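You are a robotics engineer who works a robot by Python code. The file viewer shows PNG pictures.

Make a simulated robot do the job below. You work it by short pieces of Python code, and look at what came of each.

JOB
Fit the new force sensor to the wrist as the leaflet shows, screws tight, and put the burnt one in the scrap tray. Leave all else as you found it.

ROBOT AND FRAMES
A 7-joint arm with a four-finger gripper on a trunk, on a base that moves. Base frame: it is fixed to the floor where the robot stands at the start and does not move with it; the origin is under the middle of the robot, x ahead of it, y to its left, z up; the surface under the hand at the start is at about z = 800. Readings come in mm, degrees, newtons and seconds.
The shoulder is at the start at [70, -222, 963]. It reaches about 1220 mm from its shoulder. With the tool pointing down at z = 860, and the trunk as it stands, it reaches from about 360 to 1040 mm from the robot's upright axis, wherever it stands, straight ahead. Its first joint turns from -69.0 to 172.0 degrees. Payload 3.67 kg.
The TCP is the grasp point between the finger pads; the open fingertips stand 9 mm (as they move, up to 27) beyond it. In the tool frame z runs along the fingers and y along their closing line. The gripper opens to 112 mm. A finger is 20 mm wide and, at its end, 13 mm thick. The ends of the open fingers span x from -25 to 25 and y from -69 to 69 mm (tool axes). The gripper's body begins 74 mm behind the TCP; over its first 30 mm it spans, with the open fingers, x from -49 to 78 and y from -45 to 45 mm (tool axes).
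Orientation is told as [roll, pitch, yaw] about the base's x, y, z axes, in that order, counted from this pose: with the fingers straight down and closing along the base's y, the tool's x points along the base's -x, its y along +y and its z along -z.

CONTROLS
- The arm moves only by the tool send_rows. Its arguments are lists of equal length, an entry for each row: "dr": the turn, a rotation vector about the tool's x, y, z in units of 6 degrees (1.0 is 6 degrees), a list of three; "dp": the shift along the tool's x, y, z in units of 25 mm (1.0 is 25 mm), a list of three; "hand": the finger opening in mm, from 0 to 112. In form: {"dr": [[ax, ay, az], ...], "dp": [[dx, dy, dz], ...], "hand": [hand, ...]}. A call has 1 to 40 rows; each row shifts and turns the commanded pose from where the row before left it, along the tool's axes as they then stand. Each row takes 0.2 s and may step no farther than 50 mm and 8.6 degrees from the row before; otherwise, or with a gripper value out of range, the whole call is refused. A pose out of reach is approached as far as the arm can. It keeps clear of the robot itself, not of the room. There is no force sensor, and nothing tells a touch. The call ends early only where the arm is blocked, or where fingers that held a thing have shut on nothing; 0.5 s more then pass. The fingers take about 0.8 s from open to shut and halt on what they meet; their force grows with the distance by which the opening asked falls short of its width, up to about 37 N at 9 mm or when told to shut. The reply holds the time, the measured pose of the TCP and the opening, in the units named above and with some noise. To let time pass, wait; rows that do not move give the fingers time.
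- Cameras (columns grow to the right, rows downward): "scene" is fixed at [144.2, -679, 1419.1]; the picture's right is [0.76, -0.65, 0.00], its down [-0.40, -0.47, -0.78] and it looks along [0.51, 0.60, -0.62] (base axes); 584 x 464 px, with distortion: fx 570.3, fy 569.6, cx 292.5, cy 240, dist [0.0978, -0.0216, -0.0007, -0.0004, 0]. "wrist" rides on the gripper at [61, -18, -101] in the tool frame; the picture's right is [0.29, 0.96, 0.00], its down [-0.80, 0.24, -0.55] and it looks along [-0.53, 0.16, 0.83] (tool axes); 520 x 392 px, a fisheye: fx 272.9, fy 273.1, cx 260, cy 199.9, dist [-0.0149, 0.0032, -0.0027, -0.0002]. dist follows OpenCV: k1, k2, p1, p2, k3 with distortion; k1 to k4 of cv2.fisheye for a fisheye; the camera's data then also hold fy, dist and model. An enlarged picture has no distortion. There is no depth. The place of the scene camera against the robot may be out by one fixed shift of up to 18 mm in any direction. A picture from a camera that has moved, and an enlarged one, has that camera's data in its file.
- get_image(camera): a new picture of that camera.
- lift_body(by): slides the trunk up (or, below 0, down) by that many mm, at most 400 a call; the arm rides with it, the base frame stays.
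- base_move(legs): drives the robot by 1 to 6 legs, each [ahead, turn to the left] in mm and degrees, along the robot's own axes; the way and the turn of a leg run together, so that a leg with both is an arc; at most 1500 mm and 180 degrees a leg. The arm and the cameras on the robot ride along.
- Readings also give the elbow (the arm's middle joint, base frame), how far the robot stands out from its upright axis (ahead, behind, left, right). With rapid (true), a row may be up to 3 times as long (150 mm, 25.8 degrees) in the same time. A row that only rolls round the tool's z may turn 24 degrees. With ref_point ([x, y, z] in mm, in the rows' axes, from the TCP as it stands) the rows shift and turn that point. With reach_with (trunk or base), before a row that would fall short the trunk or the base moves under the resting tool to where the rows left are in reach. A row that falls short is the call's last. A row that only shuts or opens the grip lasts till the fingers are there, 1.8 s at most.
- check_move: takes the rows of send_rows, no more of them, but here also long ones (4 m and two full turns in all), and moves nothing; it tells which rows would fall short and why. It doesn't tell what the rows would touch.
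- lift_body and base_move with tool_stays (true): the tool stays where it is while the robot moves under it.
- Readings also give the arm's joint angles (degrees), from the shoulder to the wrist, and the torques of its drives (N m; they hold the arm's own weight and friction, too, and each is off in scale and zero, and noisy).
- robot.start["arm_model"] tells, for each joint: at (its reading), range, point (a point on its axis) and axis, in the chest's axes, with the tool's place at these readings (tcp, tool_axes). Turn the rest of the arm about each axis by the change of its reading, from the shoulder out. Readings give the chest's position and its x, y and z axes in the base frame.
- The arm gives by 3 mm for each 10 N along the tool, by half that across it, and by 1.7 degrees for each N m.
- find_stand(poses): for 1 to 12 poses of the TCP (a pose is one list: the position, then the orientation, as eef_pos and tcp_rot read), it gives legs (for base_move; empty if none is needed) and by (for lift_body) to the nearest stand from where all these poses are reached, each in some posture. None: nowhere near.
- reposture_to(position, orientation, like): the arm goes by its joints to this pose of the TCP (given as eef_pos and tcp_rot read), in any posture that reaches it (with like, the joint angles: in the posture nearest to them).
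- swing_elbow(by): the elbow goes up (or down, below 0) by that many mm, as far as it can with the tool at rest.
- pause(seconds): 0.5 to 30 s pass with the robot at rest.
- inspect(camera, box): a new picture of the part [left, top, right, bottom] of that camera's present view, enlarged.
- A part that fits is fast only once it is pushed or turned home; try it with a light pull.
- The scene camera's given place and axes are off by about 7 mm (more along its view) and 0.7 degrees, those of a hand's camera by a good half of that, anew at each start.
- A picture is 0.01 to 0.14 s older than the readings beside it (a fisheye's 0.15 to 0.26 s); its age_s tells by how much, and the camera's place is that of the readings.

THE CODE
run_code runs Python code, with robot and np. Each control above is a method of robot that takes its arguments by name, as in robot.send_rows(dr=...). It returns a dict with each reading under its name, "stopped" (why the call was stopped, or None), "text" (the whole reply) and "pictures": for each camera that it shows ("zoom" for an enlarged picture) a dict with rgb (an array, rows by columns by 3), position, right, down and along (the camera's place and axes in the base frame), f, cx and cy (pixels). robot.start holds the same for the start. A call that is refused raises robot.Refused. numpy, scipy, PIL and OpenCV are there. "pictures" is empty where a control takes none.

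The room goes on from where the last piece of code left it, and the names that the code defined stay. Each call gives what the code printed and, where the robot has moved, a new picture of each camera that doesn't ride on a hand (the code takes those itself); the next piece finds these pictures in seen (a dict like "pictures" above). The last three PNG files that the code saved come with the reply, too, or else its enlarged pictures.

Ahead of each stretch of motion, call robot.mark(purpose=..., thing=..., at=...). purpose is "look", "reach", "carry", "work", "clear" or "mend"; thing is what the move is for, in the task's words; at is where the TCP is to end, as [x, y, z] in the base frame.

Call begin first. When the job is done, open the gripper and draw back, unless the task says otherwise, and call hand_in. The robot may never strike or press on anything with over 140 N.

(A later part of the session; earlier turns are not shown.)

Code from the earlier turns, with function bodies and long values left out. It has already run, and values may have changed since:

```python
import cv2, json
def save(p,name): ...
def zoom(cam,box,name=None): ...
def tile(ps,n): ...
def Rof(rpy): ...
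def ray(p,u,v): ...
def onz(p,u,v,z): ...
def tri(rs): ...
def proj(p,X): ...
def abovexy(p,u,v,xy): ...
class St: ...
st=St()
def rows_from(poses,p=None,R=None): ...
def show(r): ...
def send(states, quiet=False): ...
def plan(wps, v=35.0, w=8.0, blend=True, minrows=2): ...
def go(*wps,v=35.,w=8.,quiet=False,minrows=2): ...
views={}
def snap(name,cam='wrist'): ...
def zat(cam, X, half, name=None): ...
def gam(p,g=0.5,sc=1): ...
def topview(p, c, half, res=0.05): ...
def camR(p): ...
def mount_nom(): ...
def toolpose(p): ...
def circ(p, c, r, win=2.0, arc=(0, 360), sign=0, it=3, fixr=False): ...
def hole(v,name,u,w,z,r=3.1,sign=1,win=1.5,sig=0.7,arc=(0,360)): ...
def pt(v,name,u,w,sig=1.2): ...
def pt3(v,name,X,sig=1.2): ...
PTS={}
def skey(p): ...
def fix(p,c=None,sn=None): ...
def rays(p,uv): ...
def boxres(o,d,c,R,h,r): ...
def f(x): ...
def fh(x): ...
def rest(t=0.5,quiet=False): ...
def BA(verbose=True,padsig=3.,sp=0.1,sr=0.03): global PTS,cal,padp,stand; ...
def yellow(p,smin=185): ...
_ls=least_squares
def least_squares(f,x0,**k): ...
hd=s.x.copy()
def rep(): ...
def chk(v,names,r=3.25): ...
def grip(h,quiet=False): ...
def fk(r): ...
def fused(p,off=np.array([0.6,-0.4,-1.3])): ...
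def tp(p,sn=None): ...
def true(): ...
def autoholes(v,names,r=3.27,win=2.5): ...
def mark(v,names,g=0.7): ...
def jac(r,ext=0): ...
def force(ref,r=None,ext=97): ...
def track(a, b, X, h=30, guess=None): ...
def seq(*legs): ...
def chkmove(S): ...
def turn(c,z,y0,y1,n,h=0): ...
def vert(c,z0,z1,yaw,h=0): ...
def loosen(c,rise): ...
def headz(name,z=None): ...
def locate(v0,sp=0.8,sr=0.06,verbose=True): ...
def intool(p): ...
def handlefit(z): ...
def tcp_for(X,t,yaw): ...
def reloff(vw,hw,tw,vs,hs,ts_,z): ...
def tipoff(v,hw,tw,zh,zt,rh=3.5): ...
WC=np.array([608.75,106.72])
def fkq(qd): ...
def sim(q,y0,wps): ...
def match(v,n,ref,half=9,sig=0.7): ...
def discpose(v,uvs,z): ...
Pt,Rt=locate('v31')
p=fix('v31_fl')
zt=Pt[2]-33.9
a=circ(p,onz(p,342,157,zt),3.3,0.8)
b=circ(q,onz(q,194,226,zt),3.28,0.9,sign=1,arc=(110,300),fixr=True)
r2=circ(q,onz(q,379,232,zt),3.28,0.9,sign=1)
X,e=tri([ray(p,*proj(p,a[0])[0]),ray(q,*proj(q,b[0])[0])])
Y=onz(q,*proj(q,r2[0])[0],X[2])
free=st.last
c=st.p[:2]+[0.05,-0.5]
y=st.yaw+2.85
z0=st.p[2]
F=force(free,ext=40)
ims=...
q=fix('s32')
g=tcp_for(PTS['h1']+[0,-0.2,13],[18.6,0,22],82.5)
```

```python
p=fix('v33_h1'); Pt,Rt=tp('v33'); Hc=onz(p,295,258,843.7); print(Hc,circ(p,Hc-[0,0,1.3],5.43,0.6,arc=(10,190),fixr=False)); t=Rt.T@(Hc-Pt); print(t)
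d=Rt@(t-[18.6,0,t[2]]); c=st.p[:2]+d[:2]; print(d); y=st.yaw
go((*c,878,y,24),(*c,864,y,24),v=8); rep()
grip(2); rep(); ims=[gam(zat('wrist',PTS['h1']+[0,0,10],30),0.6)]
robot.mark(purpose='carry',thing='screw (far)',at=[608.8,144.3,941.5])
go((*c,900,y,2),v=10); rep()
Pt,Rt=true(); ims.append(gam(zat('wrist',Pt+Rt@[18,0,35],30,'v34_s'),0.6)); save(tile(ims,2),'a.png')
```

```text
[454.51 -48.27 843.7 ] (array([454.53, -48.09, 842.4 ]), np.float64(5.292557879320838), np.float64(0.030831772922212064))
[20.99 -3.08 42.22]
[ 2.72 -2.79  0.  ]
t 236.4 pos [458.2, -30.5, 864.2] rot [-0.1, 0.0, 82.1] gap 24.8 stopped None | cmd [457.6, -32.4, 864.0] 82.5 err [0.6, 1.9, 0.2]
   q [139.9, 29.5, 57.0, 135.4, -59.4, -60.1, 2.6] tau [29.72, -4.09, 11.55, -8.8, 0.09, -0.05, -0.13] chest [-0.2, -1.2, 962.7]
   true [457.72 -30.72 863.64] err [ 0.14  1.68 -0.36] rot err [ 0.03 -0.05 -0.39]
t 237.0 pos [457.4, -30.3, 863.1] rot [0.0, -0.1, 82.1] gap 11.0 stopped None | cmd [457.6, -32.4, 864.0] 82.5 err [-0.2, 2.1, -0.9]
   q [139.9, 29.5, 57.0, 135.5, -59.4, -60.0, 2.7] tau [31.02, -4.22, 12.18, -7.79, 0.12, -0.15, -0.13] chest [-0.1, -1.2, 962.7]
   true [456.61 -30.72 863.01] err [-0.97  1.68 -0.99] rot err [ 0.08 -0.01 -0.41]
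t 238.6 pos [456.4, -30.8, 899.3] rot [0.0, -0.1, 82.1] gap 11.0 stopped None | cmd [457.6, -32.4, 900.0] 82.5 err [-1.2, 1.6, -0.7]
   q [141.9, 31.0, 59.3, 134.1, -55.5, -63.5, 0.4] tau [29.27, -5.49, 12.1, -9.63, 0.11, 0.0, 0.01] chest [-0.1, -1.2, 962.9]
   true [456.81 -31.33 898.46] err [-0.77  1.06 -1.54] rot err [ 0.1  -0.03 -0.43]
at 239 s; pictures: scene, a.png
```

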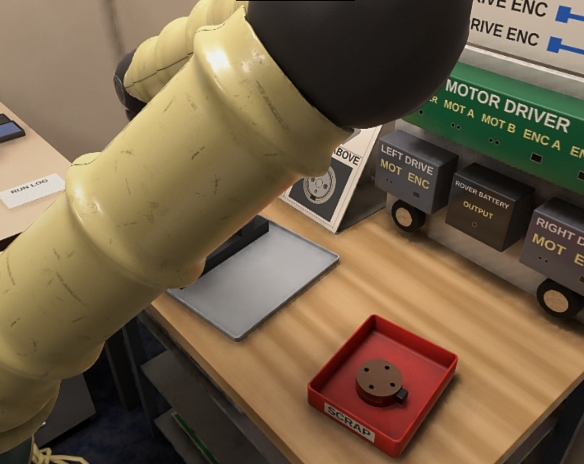

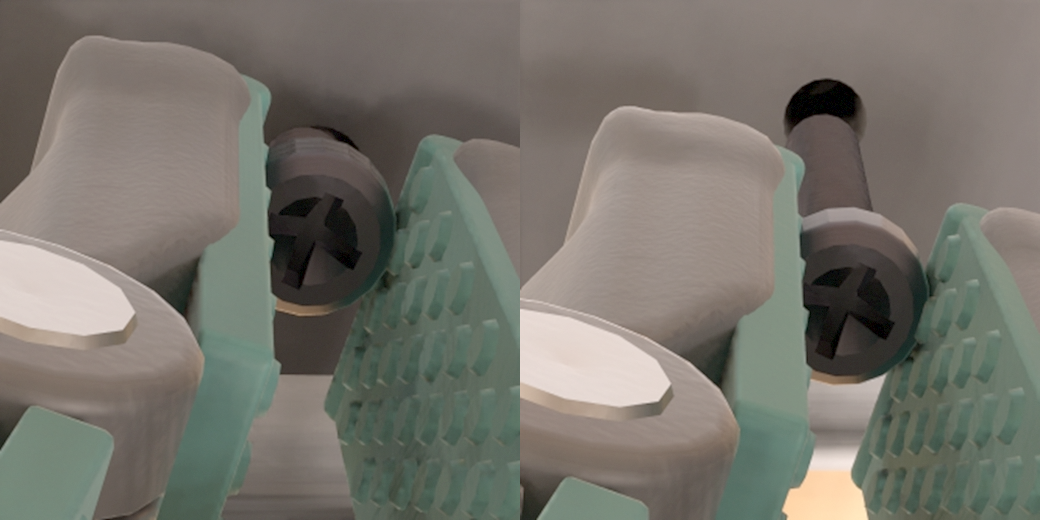

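```python
def screwpose(v,hw,tw,zh):
    q=intool(views[v]); h=onz(q,*hw,zh)
    h2,_,e=circ(q,h+[0,0,1.3],5.4,0.5,arc=(100,200),fixr=True)
    t2,_,e2=circ(q,onz(q,*tw,zh+36.8),2.95,0.5,arc=(-102,68),fixr=True); print(v,'head',h,h2,'tip',t2,'tilt',np.degrees((t2-h)[:2]/36.8),np.degrees((t2-h2)[:2]/35.5)); return h,t2
screwpose('v14_h2',(357,403),(326,243),19.8); screwpose('v18_h1',(341,440),(313,278),20.3); hh,ts3=screwpose('v34_s',(848-520,313),(822-520,152),19.6)
HL=np.array([608.8,125.7,912.45]); HR=np.array([608.8,87.7,912.45])
```

```text
v14_h2 head [18.52  0.21 19.8 ] [18.36  0.1  21.1 ] tip [18.65 -0.32 56.6 ] tilt [ 0.21 -0.83] [ 0.47 -0.68]
v18_h1 head [18.69  0.08 20.3 ] [19.25  0.65 21.6 ] tip [19.24 -0.16 57.1 ] tilt [ 0.86 -0.38] [-0.01 -1.3 ]
v34_s head [17.86  0.1  19.6 ] [18.02  0.07 20.9 ] tip [18.03  0.18 56.4 ] tilt [0.27 0.11] [0.02 0.18]
at 239 s; pictures: none, as the robot has not moved
```

```python
g=HL+[0,0,7]-Rof([0,0,90])@ts3; print(g); gc=g-[1.0,0.3,-0.7]
go((468,-8,935,83,2),(560,115,990,89,2),(gc[0]-4,gc[1]-1,992,90.4,2),(*gc,90.4,2),v=28); rest(); rep()
snap('v35'); zat('wrist',HL,25,'v35_h'); zat('wrist',[608.7,108,912],55,'v35_fl')
save(tile([gam(views['v35_h'],0.6),gam(views['v35_fl'],0.6)],2),'a.png')
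```

```text
[608.98 143.73 975.85]
t 241.5 pos [610.6, 142.4, 975.5] rot [0.0, -0.1, 89.7] gap 11.0 stopped None | cmd [608.0, 143.4, 976.6] 90.4 err [2.6, -1.0, -1.1]
   q [133.7, 12.2, 66.7, 101.2, -48.8, -73.5, -16.0] tau [39.34, 5.48, 15.5, -11.11, 0.2, -0.03, -0.14] chest [-0.1, -1.1, 962.9]
t 242.0 pos [610.5, 142.4, 975.5] rot [0.0, -0.1, 89.7] gap 11.0 stopped None | cmd [608.0, 143.4, 976.6] 90.4 err [2.5, -1.0, -1.1]
   q [133.7, 12.2, 66.7, 101.2, -48.7, -73.5, -16.0] tau [39.14, 6.85, 14.5, -12.09, 0.32, -0.17, -0.03] chest [-0.1, -1.0, 962.9]
   true [609.62 143.03 975.82] err [ 1.64 -0.4  -0.73] rot err [ 0.19 -0.01 -0.65]
at 242 s; pictures: scene, a.png
```

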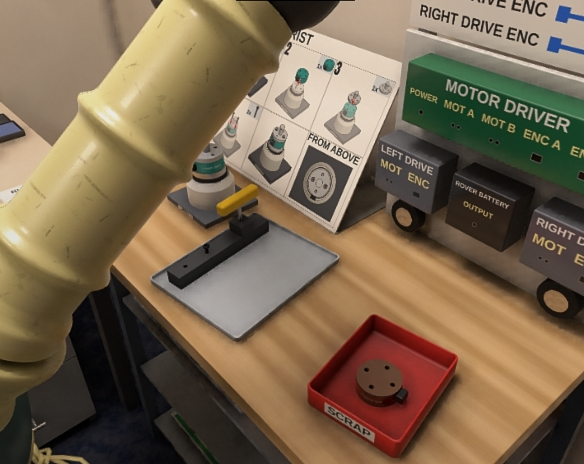

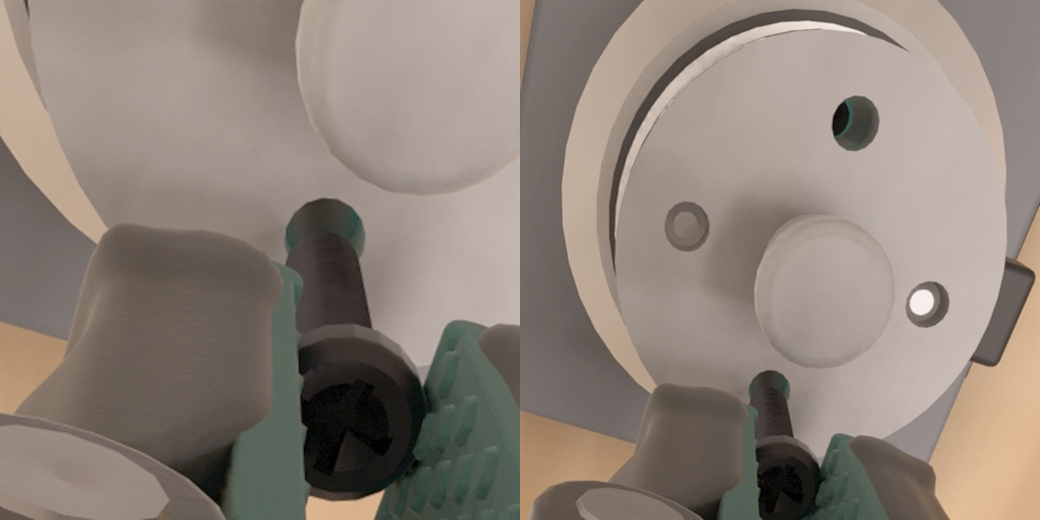

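```python
d=tipoff('v35_h',(325,239),(324,272),912.45,56.4,rh=3.3)
free=st.last; c=st.p[:2]+d[:2]; z0=st.p[2]; y=st.yaw; zs_=z0+d[2]-29.1
go((*c,z0-2,y,2),(*c,z0-11,y,2),v=3.5); rep(); F=force(free,ext=57); print(F)
ims=[gam(zat('wrist',HL,25),0.6)]
if F[0][2]<6:
    go((*c,z0-19,y,2),v=5); rep(); F=force(free,ext=57); print(F)
    if F[0][2]<6:
        go((*c,zs_-0.5,y,2),v=6); rep(); print(force(free,ext=57))
    ims.append(gam(zat('wrist',HL,35),0.6))
save(tile(ims,2),'a.png')
```

```text
hole [608.8  124.57 912.45] 0.01954435482324368 [324.46 239.13] tip [17.82  0.62 56.4 ] [17.96  0.37 56.4 ] 0.022511630936131066 need [-0.38 -0.68 -6.91]
t 243.4 pos [609.2, 144.0, 964.4] rot [0.0, -0.1, 89.7] gap 11.0 stopped None | cmd [607.6, 142.7, 965.6] 90.4 err [1.6, 1.3, -1.2]
   q [132.9, 12.2, 66.7, 101.9, -49.7, -72.9, -15.3] tau [40.2, 6.46, 14.21, -11.65, 0.11, 0.06, -0.14] chest [-0.1, -1.1, 963.4]
   true [608.76 143.52 964.57] err [ 1.17  0.77 -0.98] rot err [ 0.14 -0.   -0.61]
(array([-0.8 , -0.49,  0.45]), np.float64(-0.11))
t 244.5 pos [608.6, 143.0, 957.9] rot [0.0, -0.1, 89.7] gap 11.0 stopped None | cmd [607.6, 142.7, 957.6] 90.4 err [1.0, 0.3, 0.3]
   q [132.7, 12.1, 66.2, 102.4, -50.0, -72.1, -15.1] tau [38.68, 5.21, 15.49, -11.52, 0.29, -0.13, -0.13] chest [-0.2, -1.1, 963.5]
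   true [608.12 142.84 956.96] err [ 0.52  0.09 -0.59] rot err [ 0.19  0.   -0.6 ]
(array([ 0.23, -0.56,  0.08]), np.float64(-0.1))
t 245.6 pos [608.8, 143.1, 941.2] rot [-0.1, -0.1, 90.0] gap 11.0 stopped None | cmd [607.6, 142.7, 940.0] 90.4 err [1.2, 0.4, 1.2]
   q [132.2, 11.7, 65.3, 103.1, -50.8, -70.6, -14.7] tau [37.14, 3.06, 13.38, -8.58, 0.78, -0.07, -0.09] chest [-0.3, -1.1, 963.6]
   true [608.45 143.48 941.2 ] err [0.85 0.74 1.16] rot err [ 0.11 -0.11 -0.51]
(array([ 1.98, -0.98,  5.78]), np.float64(-0.06))
at 246 s; pictures: scene, a.png
```

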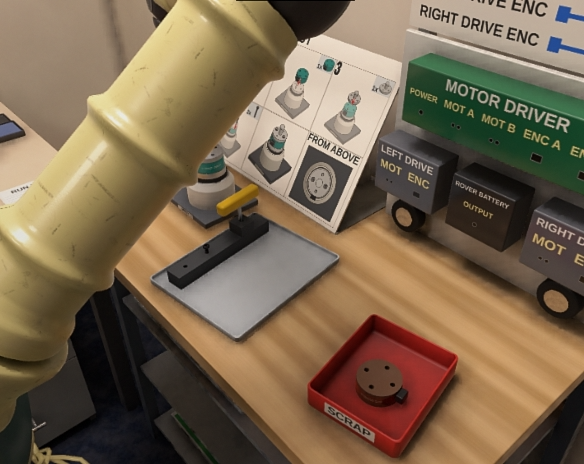

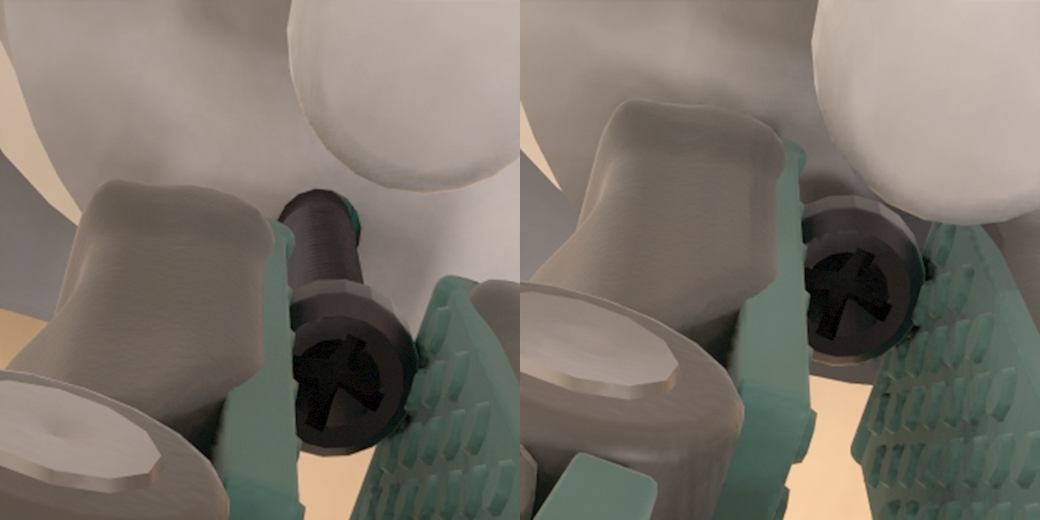

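```python
robot.mark(purpose='clear',thing='screw (far)',at=[608.5,143.5,972])
send([[*c,st.p[2]+1.3,y,2],[*c,st.p[2]+1.3,y,23]])
g=tcp_for(PTS['h2']+[0.2,0,13],[18.6,0,22],-82); print(g)
robot.mark(purpose='reach',thing='screw (near)',at=g.tolist())
go((*c,972,y,23),(565,105,978,45,22),(503,-45,938,-68,21),(g[0],g[1],915,-82,21),(g[0],g[1]-0.3,886,-82,21),v=25,w=8.4); rest(); rep()
snap('v36'); zat('wrist',PTS['h2']+[0,0,10],30,'v36_h'); z=zat('scene',[608.5,88,918],12); save(tile([gam(views['v36_h'],0.6),views['v36'],gam(z,0.6)],2),'a.png')
```

```text
t 246.6 pos [608.2, 143.2, 940.0] rot [-0.2, 0.0, 89.8] gap 22.3 stopped None | cmd [607.6, 142.7, 941.3] 90.4 err [0.6, 0.5, -1.3]
   q [132.2, 11.7, 65.2, 103.2, -50.8, -70.5, -14.6] tau [39.77, 6.2, 14.28, -12.03, 0.24, -0.14, -0.24] chest [-0.1, -1.0, 963.4]
[499.93 -59.72 863.73]
t 252.0 pos [498.8, -60.1, 884.9] rot [-0.3, 0.3, -82.4] gap 22.3 stopped None | cmd [499.9, -60.0, 886.0] -82.0 err [-1.1, -0.1, -1.1]
   q [166.9, 1.9, 23.7, 131.2, -10.8, -38.0, 113.8] tau [24.83, 4.52, 3.44, -12.39, 0.16, -0.01, -0.08] chest [-0.1, -1.3, 962.8]
t 252.5 pos [498.8, -59.7, 885.1] rot [-0.2, 0.3, -82.3] gap 22.3 stopped None | cmd [499.9, -60.0, 886.0] -82.0 err [-1.1, 0.3, -0.9]
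   q [166.9, 1.9, 23.7, 131.3, -10.8, -37.9, 113.8] tau [23.48, 5.74, 2.32, -11.61, 0.17, -0.1, -0.19] chest [-0.2, -1.0, 962.7]
   true [498.81 -59.32 884.33] err [-1.12  0.69 -1.67] rot err [ 0.25  0.15 -0.41]
at 253 s; pictures: scene, a.png
```

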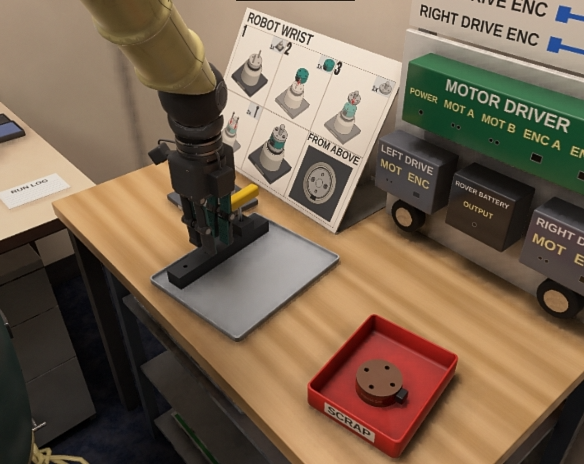

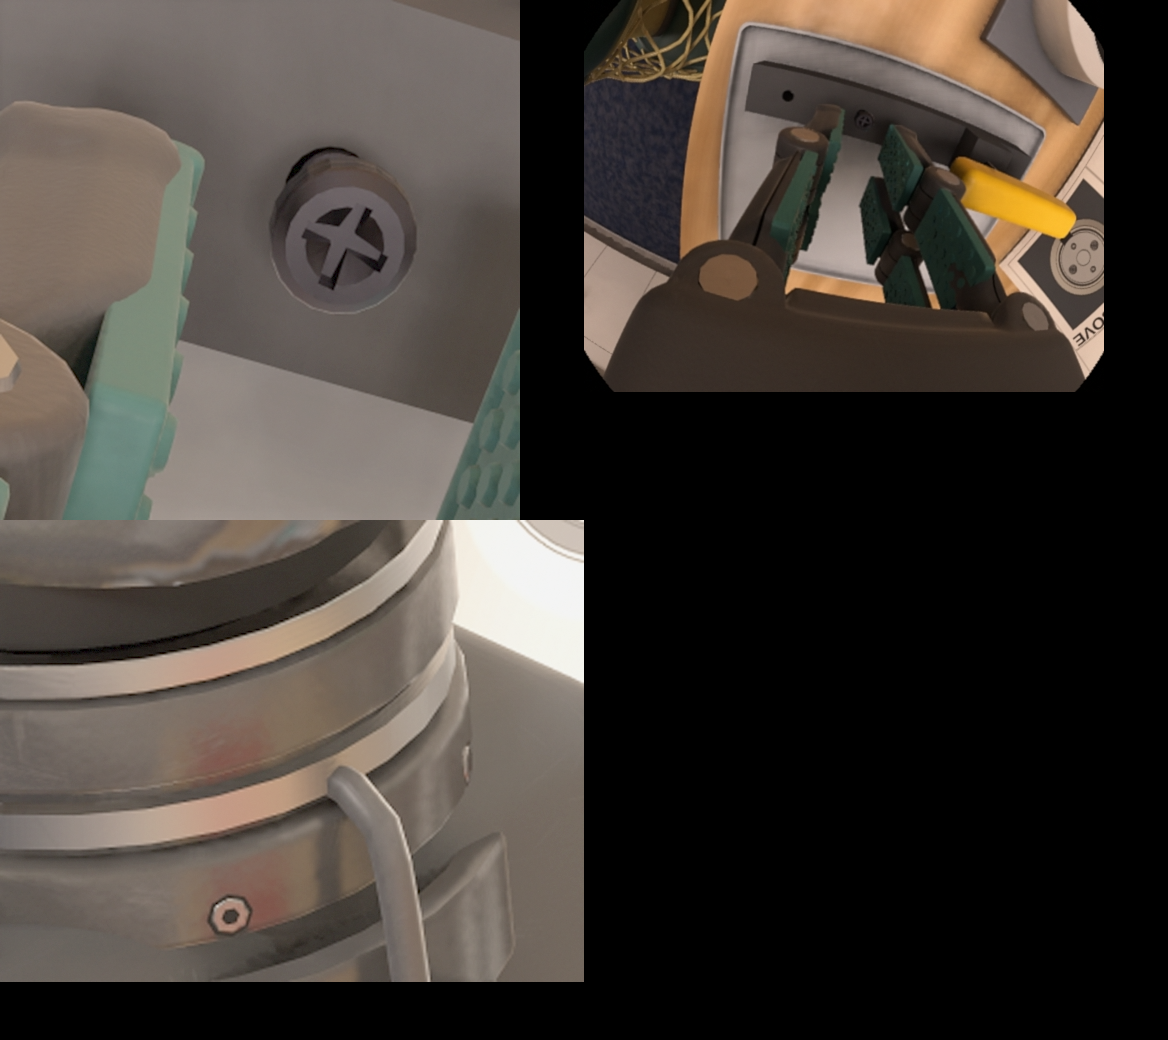

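```python
p=fix('v36_h'); Pt,Rt=tp('v36'); Hc=onz(p,345,246,843.7); t=Rt.T@(Hc-Pt); print(Hc,t)
d=Rt@(t-[18.6,0,t[2]]); c=st.p[:2]+d[:2]; print(d); y=st.yaw
go((*c,879,y,21),(*c,865,y,21),v=8); rep()
grip(2); rep()
assert 9.5<st.last['finger_gap']<12
robot.mark(purpose='carry',thing='screw (near)',at=[608.8,69,941.5])
go((*c,900,y,2),v=10,quiet=True)
gc=HR+[0,0,7]-Rof([0,0,-90])@[18.6,0,56.6]-[1.0,-0.3,-0.7]
go((c[0]+2,c[1]+10,935,-83,2),(520,0,972,-85,2),(595,62,992,-89,2),(gc[0],gc[1],988,-89.6,2),(*gc,-89.6,2),v=28); rest(); rep()
snap('v37'); zat('wrist',HR,25,'v37_h'); z=zat('scene',[608.5,88,920],14,'s37')
save(tile([gam(views['v37_h'],0.6),gam(z,0.6)],2),'a.png')
```

```text
[497.7  -41.18 843.7 ] [17.93  1.38 40.71]
[ 1.45 -0.48 -0.01]
t 253.6 pos [501.3, -58.8, 863.3] rot [-0.2, 0.3, -82.3] gap 22.3 stopped None | cmd [501.4, -60.5, 865.0] -82.0 err [-0.1, 1.7, -1.7]
   q [165.1, 0.7, 23.2, 131.8, -10.8, -35.2, 113.6] tau [25.17, 6.67, 2.41, -11.43, 0.25, -0.13, -0.06] chest [-0.2, -1.1, 962.7]
   true [500.38 -58.82 863.9 ] err [-1.    1.68 -1.1 ] rot err [ 0.23  0.15 -0.36]
t 254.2 pos [501.5, -59.2, 863.2] rot [0.2, 0.0, -82.4] gap 10.9 stopped None | cmd [501.4, -60.5, 865.0] -82.0 err [0.1, 1.3, -1.8]
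   q [165.0, 0.9, 23.5, 131.9, -11.9, -35.0, 114.8] tau [23.85, 5.19, 2.92, -11.25, 0.16, 0.06, -0.01] chest [-0.1, -1.4, 963.2]
   true [501.06 -58.78 863.98] err [-0.33  1.72 -1.02] rot err [ 0.01 -0.23 -0.41]
t 258.1 pos [608.3, 69.2, 976.2] rot [0.0, 0.1, -89.9] gap 10.9 stopped None | cmd [607.8, 69.4, 976.8] -89.6 err [0.5, -0.2, -0.6]
   q [161.6, -4.7, 30.6, 106.9, -6.6, -54.9, 124.2] tau [31.2, 14.08, 2.9, -15.29, 0.26, 0.13, -0.11] chest [-0.1, -1.0, 962.6]
t 258.6 pos [608.2, 69.2, 976.3] rot [0.0, 0.1, -89.9] gap 10.9 stopped None | cmd [607.8, 69.4, 976.8] -89.6 err [0.4, -0.2, -0.5]
   q [161.6, -4.7, 30.6, 107.0, -6.6, -54.9, 124.2] tau [28.09, 11.66, 3.26, -14.95, 0.07, 0.01, -0.09] chest [-1.0, 0.4, 963.0]
   true [607.15  69.99 976.36] err [-0.65  0.59 -0.39] rot err [ 0.05 -0.02 -0.3 ]
at 259 s; pictures: scene, a.png
```

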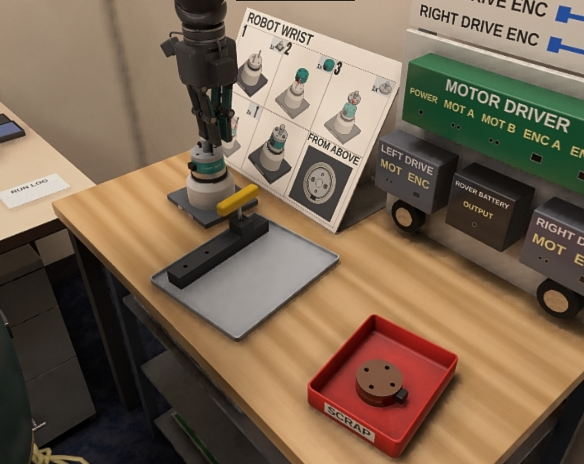

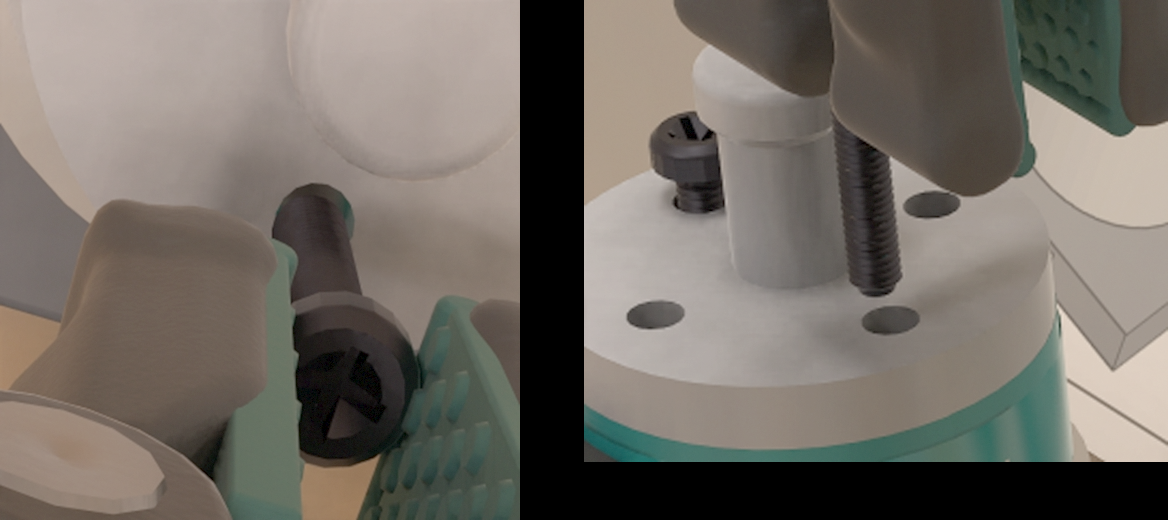

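```python
rest(); rep()
snap('v38'); zat('wrist',HR,25,'v38_h'); z=zat('scene',[608.5,88,920],14,'s38')
save(tile([gam(views['v38_h'],0.6),gam(z,0.6)],2),'a.png'); print(headz('sL',z))
```

```text
t 259.1 pos [608.2, 69.2, 976.3] rot [0.0, 0.1, -89.9] gap 10.9 stopped None | cmd [607.8, 69.4, 976.8] -89.6 err [0.4, -0.2, -0.5]
   q [161.6, -4.7, 30.6, 107.0, -6.6, -54.9, 124.2] tau [30.22, 13.29, 3.11, -15.17, 0.22, 0.16, -0.12] chest [-1.1, 0.4, 963.0]
   true [607.1   69.94 976.36] err [-0.7   0.54 -0.39] rot err [ 0.05 -0.02 -0.3 ]
921.24
at 259 s; pictures: scene, a.png
```

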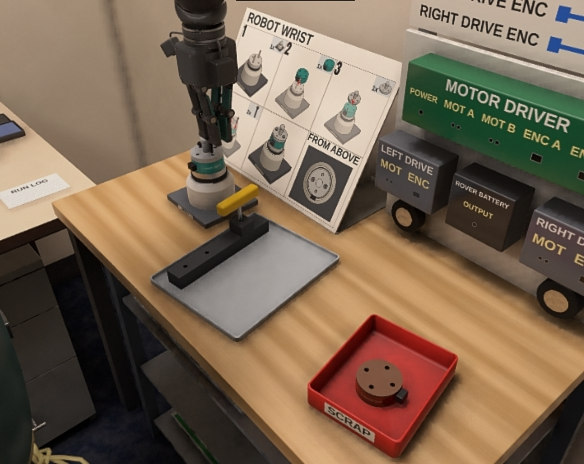

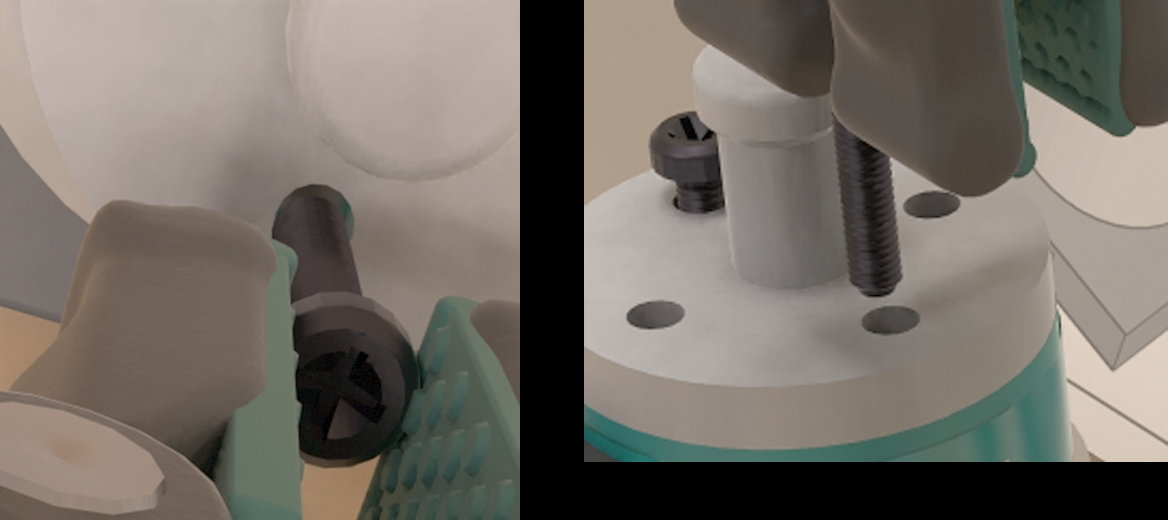

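```python
screwpose('v38_h',(341,393),(311,234),20.2)
d1=tipoff('v38_h',(314,224),(311,234),912.45,57.0,rh=3.3)
d2=reloff('v38_h',(314,224),(311,234),'s38',(890.5-584,320),(876-584,278),912.45)
assert np.linalg.norm((d1-d2)[:2])<0.6
d=(d1+d2)/2
free=st.last; c=st.p[:2]+d[:2]; z0=st.p[2]; y=st.yaw; zs_=z0+d[2]-29.1
go((*c,z0-2,y,2),(*c,z0-11,y,2),v=3.5); rep(); F=force(free,ext=57); print(F)
ims=[gam(zat('wrist',HR,25),0.6)]
if F[0][2]<6:
    go((*c,z0-19,y,2),v=5); rep(); F=force(free,ext=57); print(F)
    if F[0][2]<6:
        go((*c,zs_,y,2),v=6); rep(); print(force(free,ext=57))
    ims.append(gam(zat('wrist',HR,35),0.6))
save(tile(ims,2),'a.png')
```

```text
v38_h head [18.47  0.06 20.2 ] [18.31 -0.07 21.5 ] tip [18.66 -0.4  57.  ] tilt [ 0.29 -0.71] [ 0.56 -0.53]
hole [607.86  87.71 912.45] 0.019469974522391853 [313.72 224.67] tip [18.59 -0.11 57.  ] [18.66 -0.4  57.  ] 0.10746787779320277 need [ 1.18 -0.94 -6.93]
hole [608.37  87.33 912.45] shift [ 0.5  -0.44  0.  ] tip [607.55  87.85 917.96] [0.12, 0.12] need [ 0.82 -0.53 -5.51]
t 260.2 pos [608.6, 70.0, 965.8] rot [0.0, 0.1, -89.9] gap 10.9 stopped None | cmd [608.8, 68.7, 965.8] -89.6 err [-0.2, 1.3, 0.0]
   q [161.0, -5.0, 30.4, 107.5, -6.5, -53.7, 124.1] tau [31.44, 12.96, 2.67, -14.98, 0.19, -0.07, -0.07] chest [-1.1, 0.3, 963.0]
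   true [607.48  69.86 965.48] err [-1.32  1.19 -0.27] rot err [ 0.1  -0.02 -0.34]
(array([ 0.59,  0.75, -1.09]), np.float64(0.05))
t 261.1 pos [609.5, 70.2, 956.7] rot [0.0, 0.1, -89.9] gap 10.9 stopped None | cmd [608.8, 68.7, 957.8] -89.6 err [0.7, 1.5, -1.1]
   q [160.6, -5.4, 30.2, 107.8, -6.5, -52.9, 124.1] tau [30.17, 12.66, 2.69, -14.78, 0.19, 0.07, -0.07] chest [-1.1, 0.5, 963.0]
   true [608.14  70.55 956.84] err [-0.66  1.88 -0.91] rot err [ 0.07 -0.03 -0.3 ]
(array([0.12, 0.41, 0.61]), np.float64(0.05))
t 262.3 pos [609.4, 70.5, 942.6] rot [0.0, 0.2, -89.9] gap 10.9 stopped None | cmd [608.8, 68.7, 941.4] -89.6 err [0.6, 1.8, 1.2]
   q [159.8, -5.9, 29.9, 108.6, -6.4, -51.1, 123.9] tau [27.64, 13.04, 2.61, -14.09, 0.21, 0.15, -0.1] chest [-1.2, 0.4, 963.1]
   true [608.47  70.27 941.85] err [-0.33  1.6   0.42] rot err [ 0.16 -0.04 -0.28]
(array([-0.18,  0.18,  3.54]), np.float64(0.02))
at 262 s; pictures: scene, a.png
```

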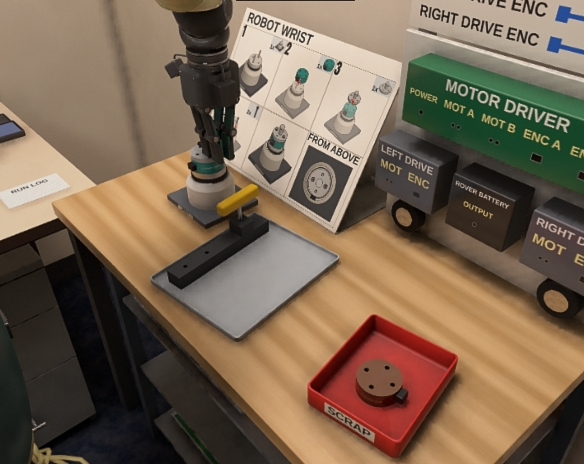

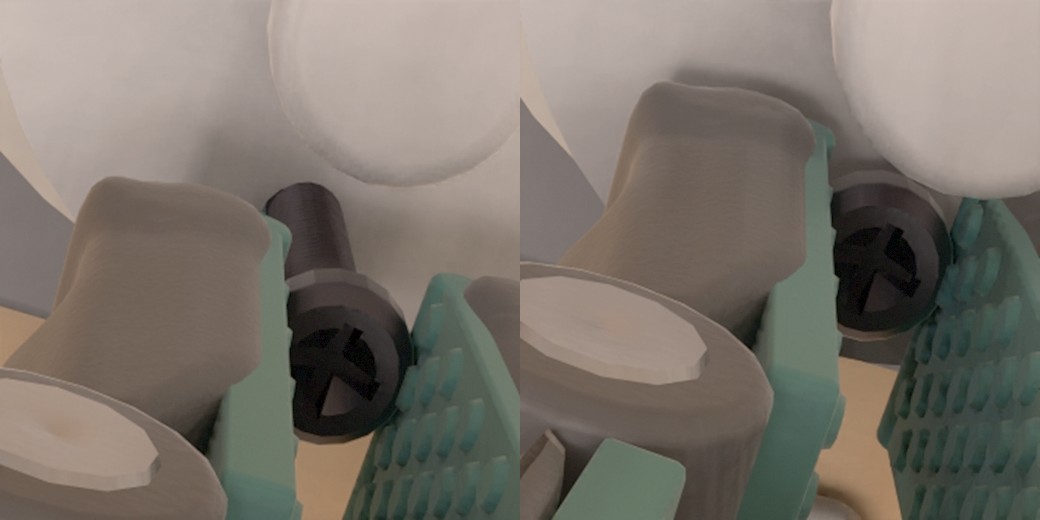

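```python
robot.mark(purpose='clear',thing='screw (near)',at=[608.5,69,968])
send([[*c,st.p[2]+0.8,y,2],[*c,st.p[2]+0.8,y,24]])
zat('scene',[577,-30,875],40,'s39_dr')
robot.mark(purpose='reach',thing='screwdriver',at=[576.7,-30.5,902])
go((*c,968,y,24),(590,10,965,-30,36),(577.3,-31,945,8.1,42),(577.3,-31.2,932,8.1,42),v=25,w=8.4); rest(); rep()
snap('v39'); zat('wrist',[576,-30,892],90,'v39_dr'); z=zat('scene',[608.5,88,918],12,'s39'); zat('wrist',PTS['h2'],20,'v39_h2')
Pt,Rt=tp('v39')
RS=[rays(fix(v),yellow(views[v])[::5]) for v in ('s39_dr','v39_dr')]
s=_ls(fh,hd,loss='cauchy',f_scale=0.3); print(s.x,np.median(np.abs(s.fun))); hd2=s.x
save(tile([views['v39_dr'],gam(z,0.6),views['s39_dr'],mark('v39_h2',['h2'])],2),'a.png')
```

```text
t 263.1 pos [609.4, 70.3, 942.4] rot [0.0, 0.2, -89.9] gap 23.6 stopped None | cmd [608.8, 68.7, 942.2] -89.6 err [0.6, 1.6, 0.2]
   q [159.8, -5.9, 29.8, 108.6, -6.4, -51.1, 123.9] tau [31.09, 13.41, 2.57, -14.59, 0.1, -0.13, -0.06] chest [-1.2, 0.4, 963.0]
t 266.5 pos [577.3, -30.0, 930.5] rot [0.1, -0.1, 7.6] gap 42.6 stopped None | cmd [577.3, -31.2, 932.0] 8.1 err [0.0, 1.2, -1.5]
   q [150.3, 20.6, 43.2, 118.7, -41.2, -58.4, 51.5] tau [33.4, -2.42, 10.76, -13.14, 0.21, 0.02, -0.13] chest [-1.0, 0.2, 963.0]
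t 267.0 pos [577.2, -30.0, 930.7] rot [0.1, -0.1, 7.5] gap 42.6 stopped None | cmd [577.3, -31.2, 932.0] 8.1 err [-0.1, 1.2, -1.3]
   q [150.3, 20.6, 43.2, 118.7, -41.2, -58.4, 51.6] tau [31.96, -1.8, 11.62, -12.78, 0.24, -0.08, -0.1] chest [-1.1, 0.3, 963.0]
   true [576.3  -29.87 930.85] err [-1.    1.33 -1.15] rot err [ 0.12 -0.05 -0.63]
[575.2  -28.59 890.2    5.14  -1.11   7.41  41.38   8.36   9.58   4.24] 0.08703089990076851
at 267 s; pictures: scene, a.png
```

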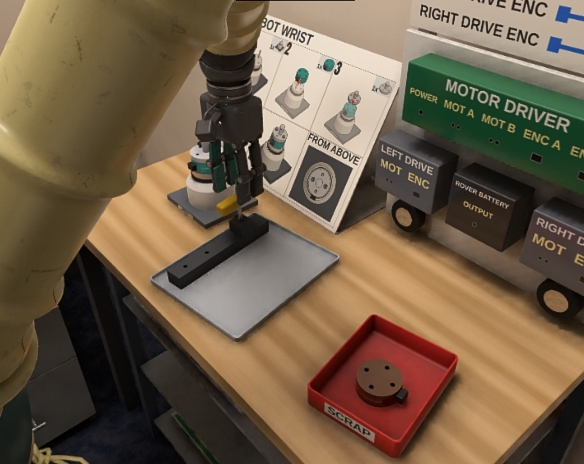

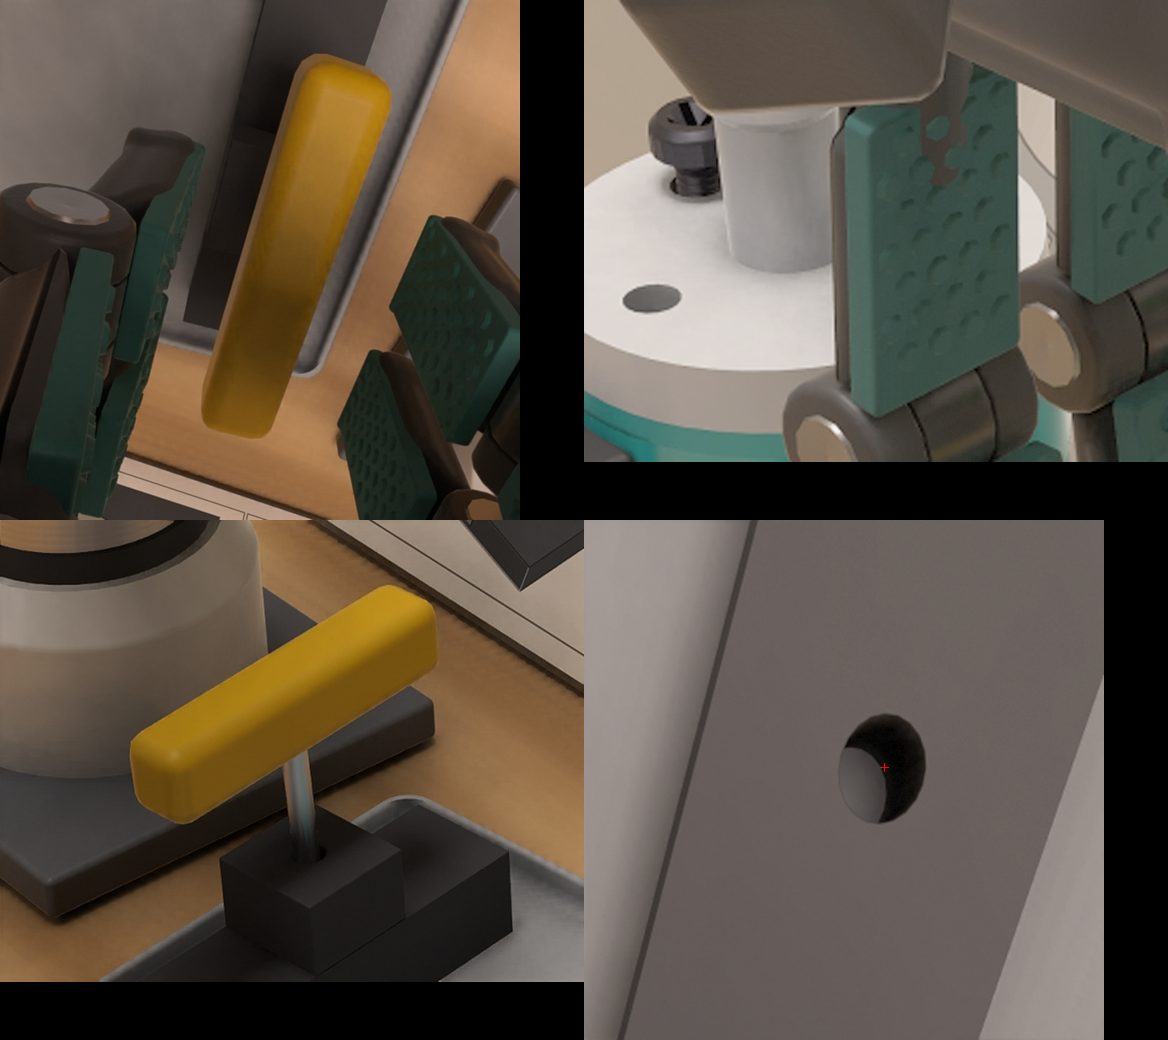

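```python
pt('v39_h2','h2',882-584,768.5-520,1.5); Pt,Rt=locate('v39')
c=st.p[:2]+(np.array([576.2,-30.3])-Pt[:2]); y=8.2
go((*c,920,y,42),(*c,903,y,42),v=12); rep()
grip(0); rep(); drv_cmd=(st.p.copy(),st.yaw)
robot.mark(purpose='carry',thing='screwdriver',at=[608.6,87.5,1020])
go((*c,964,y,0),v=18); rest(quiet=True); rep()
snap('v40'); z=zat('scene',[576,-30,868],16,'s40'); z['tool']='v40'; zat('wrist',PTS['h2'],20,'v40_h2'); zat('wrist',[605,107,913],36,'v40_fl')
Pt,Rt=tp('v40'); T=Pt+Rt@PTS['Ttip']
save(cv2.resize(mark('s40',[T]),None,fx=2,fy=2),'a.png'); save(tile([mark('v40_h2',['h2'],0.5),mark('v40_fl',['pF'])],2),'b.png')
a=views['v8']['rgb'].astype(int); b=views['v40']['rgb'].astype(int)
save(cv2.resize(np.hstack([a[60:280,180:400],b[60:280,180:400],np.clip(128+3*(a-b),0,255)[60:280,180:400]]).astype(np.uint8),None,fx=2,fy=2),'c.png')
```

```text
locate [-0.15  0.06  0.02  0.    0.   -0.  ] res [0.0, -0.0] 
   TCP [576.14 -29.81 930.87] err [-1.16  1.39 -1.13] rot err [ 0.12 -0.05 -0.63]
t 268.0 pos [577.7, -31.2, 901.2] rot [0.1, 0.0, 7.5] gap 42.6 stopped None | cmd [577.4, -31.7, 903.0] 8.2 err [0.3, 0.5, -1.8]
   q [149.0, 19.5, 41.6, 120.0, -42.5, -55.0, 52.4] tau [33.64, -0.95, 11.59, -10.97, 0.07, -0.05, -0.05] chest [-1.0, 0.3, 963.0]
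   true [575.96 -30.46 901.55] err [-1.39  1.23 -1.45] rot err [ 0.13  0.05 -0.75]
t 268.8 pos [577.6, -31.4, 901.2] rot [0.2, 0.0, 7.5] gap 18.0 stopped None | cmd [577.4, -31.7, 903.0] 8.2 err [0.2, 0.3, -1.8]
   q [148.7, 19.8, 42.0, 120.0, -43.0, -55.3, 52.7] tau [33.32, -1.85, 11.74, -11.86, 0.08, 0.18, -0.06] chest [-1.0, 0.2, 963.1]
   true [575.92 -30.53 901.6 ] err [-1.43  1.16 -1.4 ] rot err [ 0.19  0.06 -0.7 ]
t 270.4 pos [577.5, -31.9, 963.4] rot [0.2, -0.1, 7.5] gap 18.0 stopped None | cmd [577.4, -31.7, 964.0] 8.2 err [0.1, -0.2, -0.6]
   q [151.9, 21.6, 44.5, 117.2, -39.4, -61.8, 50.4] tau [31.94, -3.23, 12.01, -12.96, 0.21, 0.06, -0.03] chest [-1.0, 0.2, 963.1]
   true [576.08 -30.62 962.48] err [-1.27  1.07 -1.52] rot err [ 0.19  0.01 -0.71]
at 271 s; pictures: scene, a.png, b.png, c.png
```

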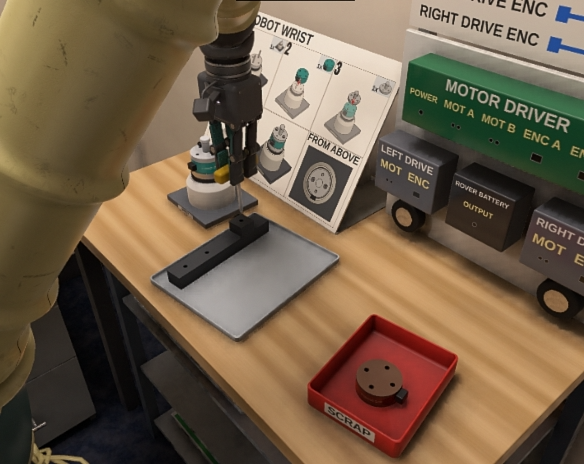

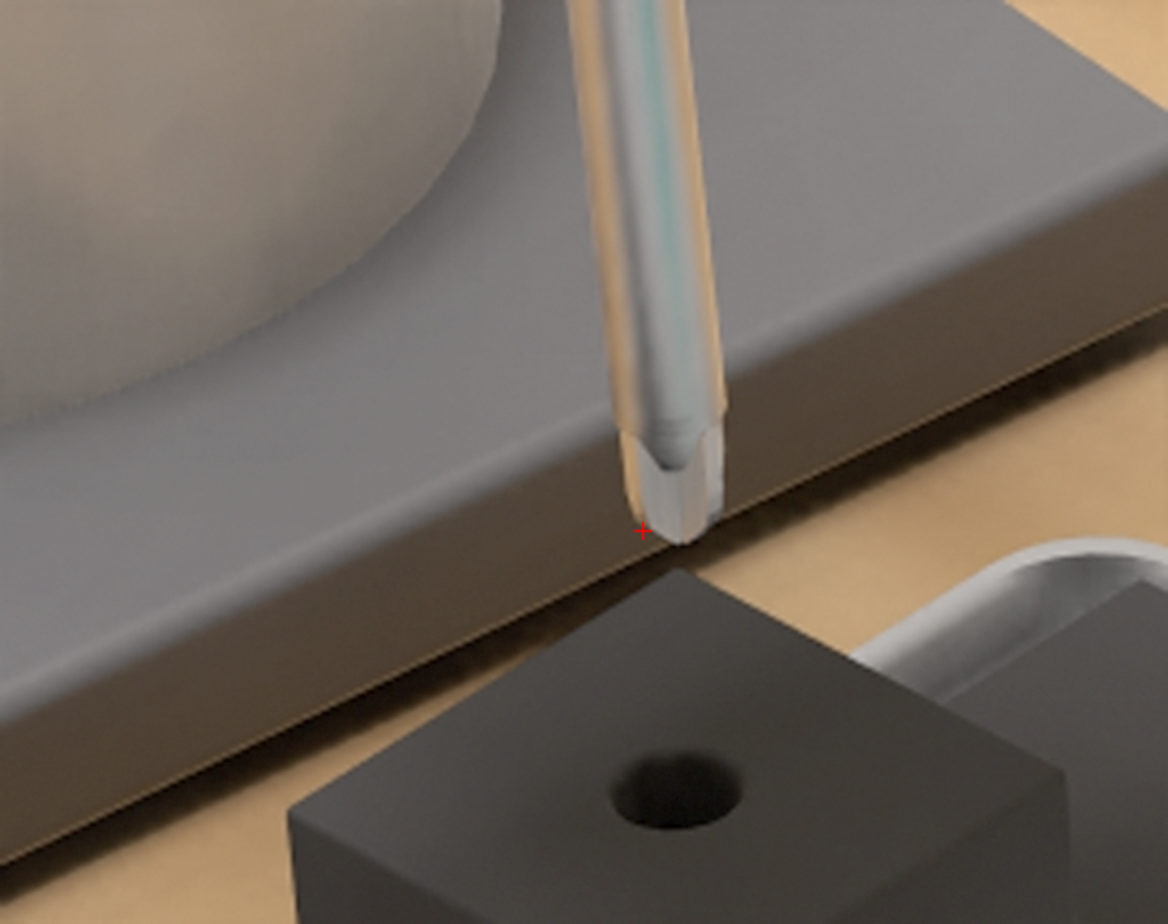

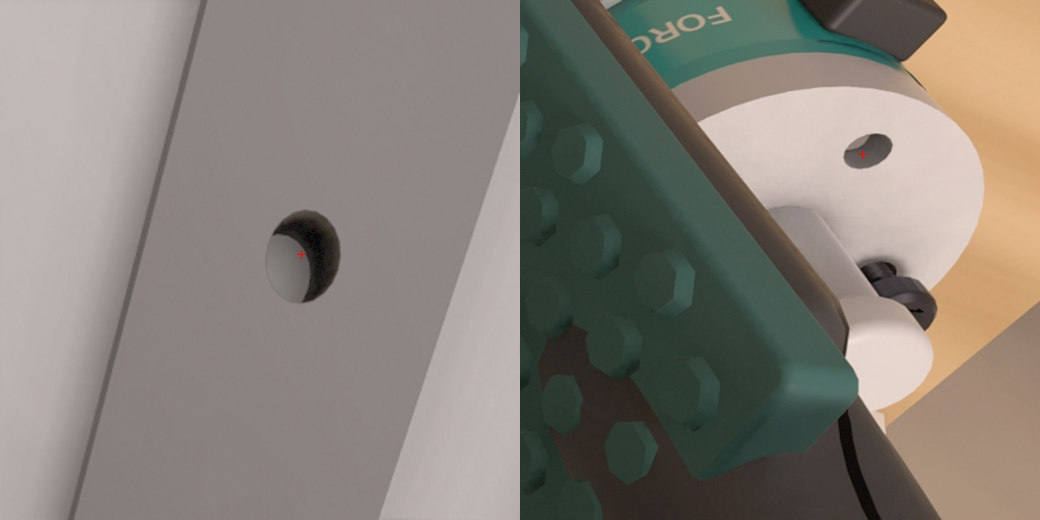

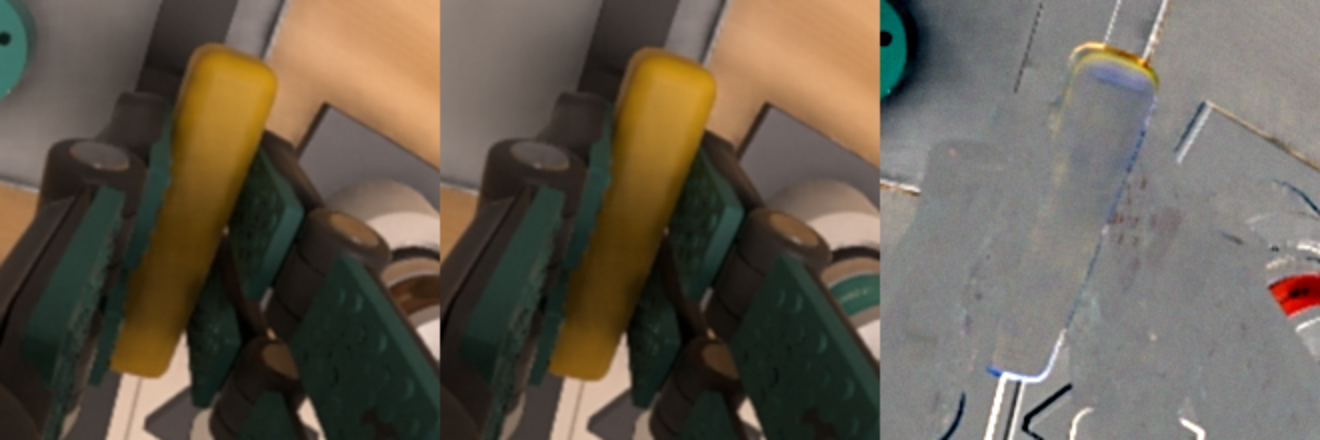

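```python
q=fix('s38'); PTS['pF3']=circ(q,PTS['pF'],3.3,1.2,sign=1)[0]; PTS['pB3']=circ(q,PTS['pB'],3.3,1.2,sign=1,arc=(100,360))[0]; print(PTS['pF3'],PTS['pB3'])
pt('v40_h2','h2',303,256.5,1.0); autoholes('v40_fl',['pF3']); Pt,Rt=locate('v40')
o,d=ray(fix('s40'),680/2,527/2); r1=(Rt.T@(o-Pt),Rt.T@d); print(r1[0]+r1[1]*(0.34-r1[0][1])/r1[1][1], r1[0]+r1[1]*(97.2-r1[0][2])/r1[1][2])
go((580,-20,1012,35,0),(596,40,1032,80,0),v=30,w=8.4); rest(quiet=True); rep()
snap('v41'); Pt,Rt=tp('v41'); T=Pt+Rt@[-2.4,0.3,97.2]; z=zat('scene',T,16,'s41'); z['tool']='v41'
save(cv2.resize(mark('s41',[T]),None,fx=2,fy=2),'a.png'); save(views['v41'],'b.png')
```

```text
[589.31 106.34 912.45] [627.33 106.45 912.45]
v40_fl pF3 [588.99 107.02 912.45] r 3.27 e 0.02 [347.35 150.88]
locate [ 0.08 -0.45 -0.16  0.    0.04 -0.12] res [0.6, -0.3, -0.7, 0.3] 
   TCP [576.16 -31.06 962.32] err [-1.19  0.63 -1.68] rot err [ 0.2   0.06 -0.82]
[-2.8   0.34 97.99] [-2.04 -0.5  97.2 ]
t 273.5 pos [595.4, 40.1, 1031.2] rot [-0.1, -0.1, 79.3] gap 18.0 stopped None | cmd [596.0, 40.0, 1032.0] 80.0 err [-0.6, 0.1, -0.8]
   q [140.4, 22.6, 64.2, 107.0, -46.2, -77.3, -10.9] tau [36.45, 0.59, 14.28, -12.4, 0.29, -0.11, -0.09] chest [-1.0, 0.2, 963.2]
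   true [ 595.47   40.49 1031.3 ] err [-0.53  0.49 -0.7 ] rot err [ 0.1  -0.09 -0.77]
at 274 s; pictures: scene, a.png, b.png
```

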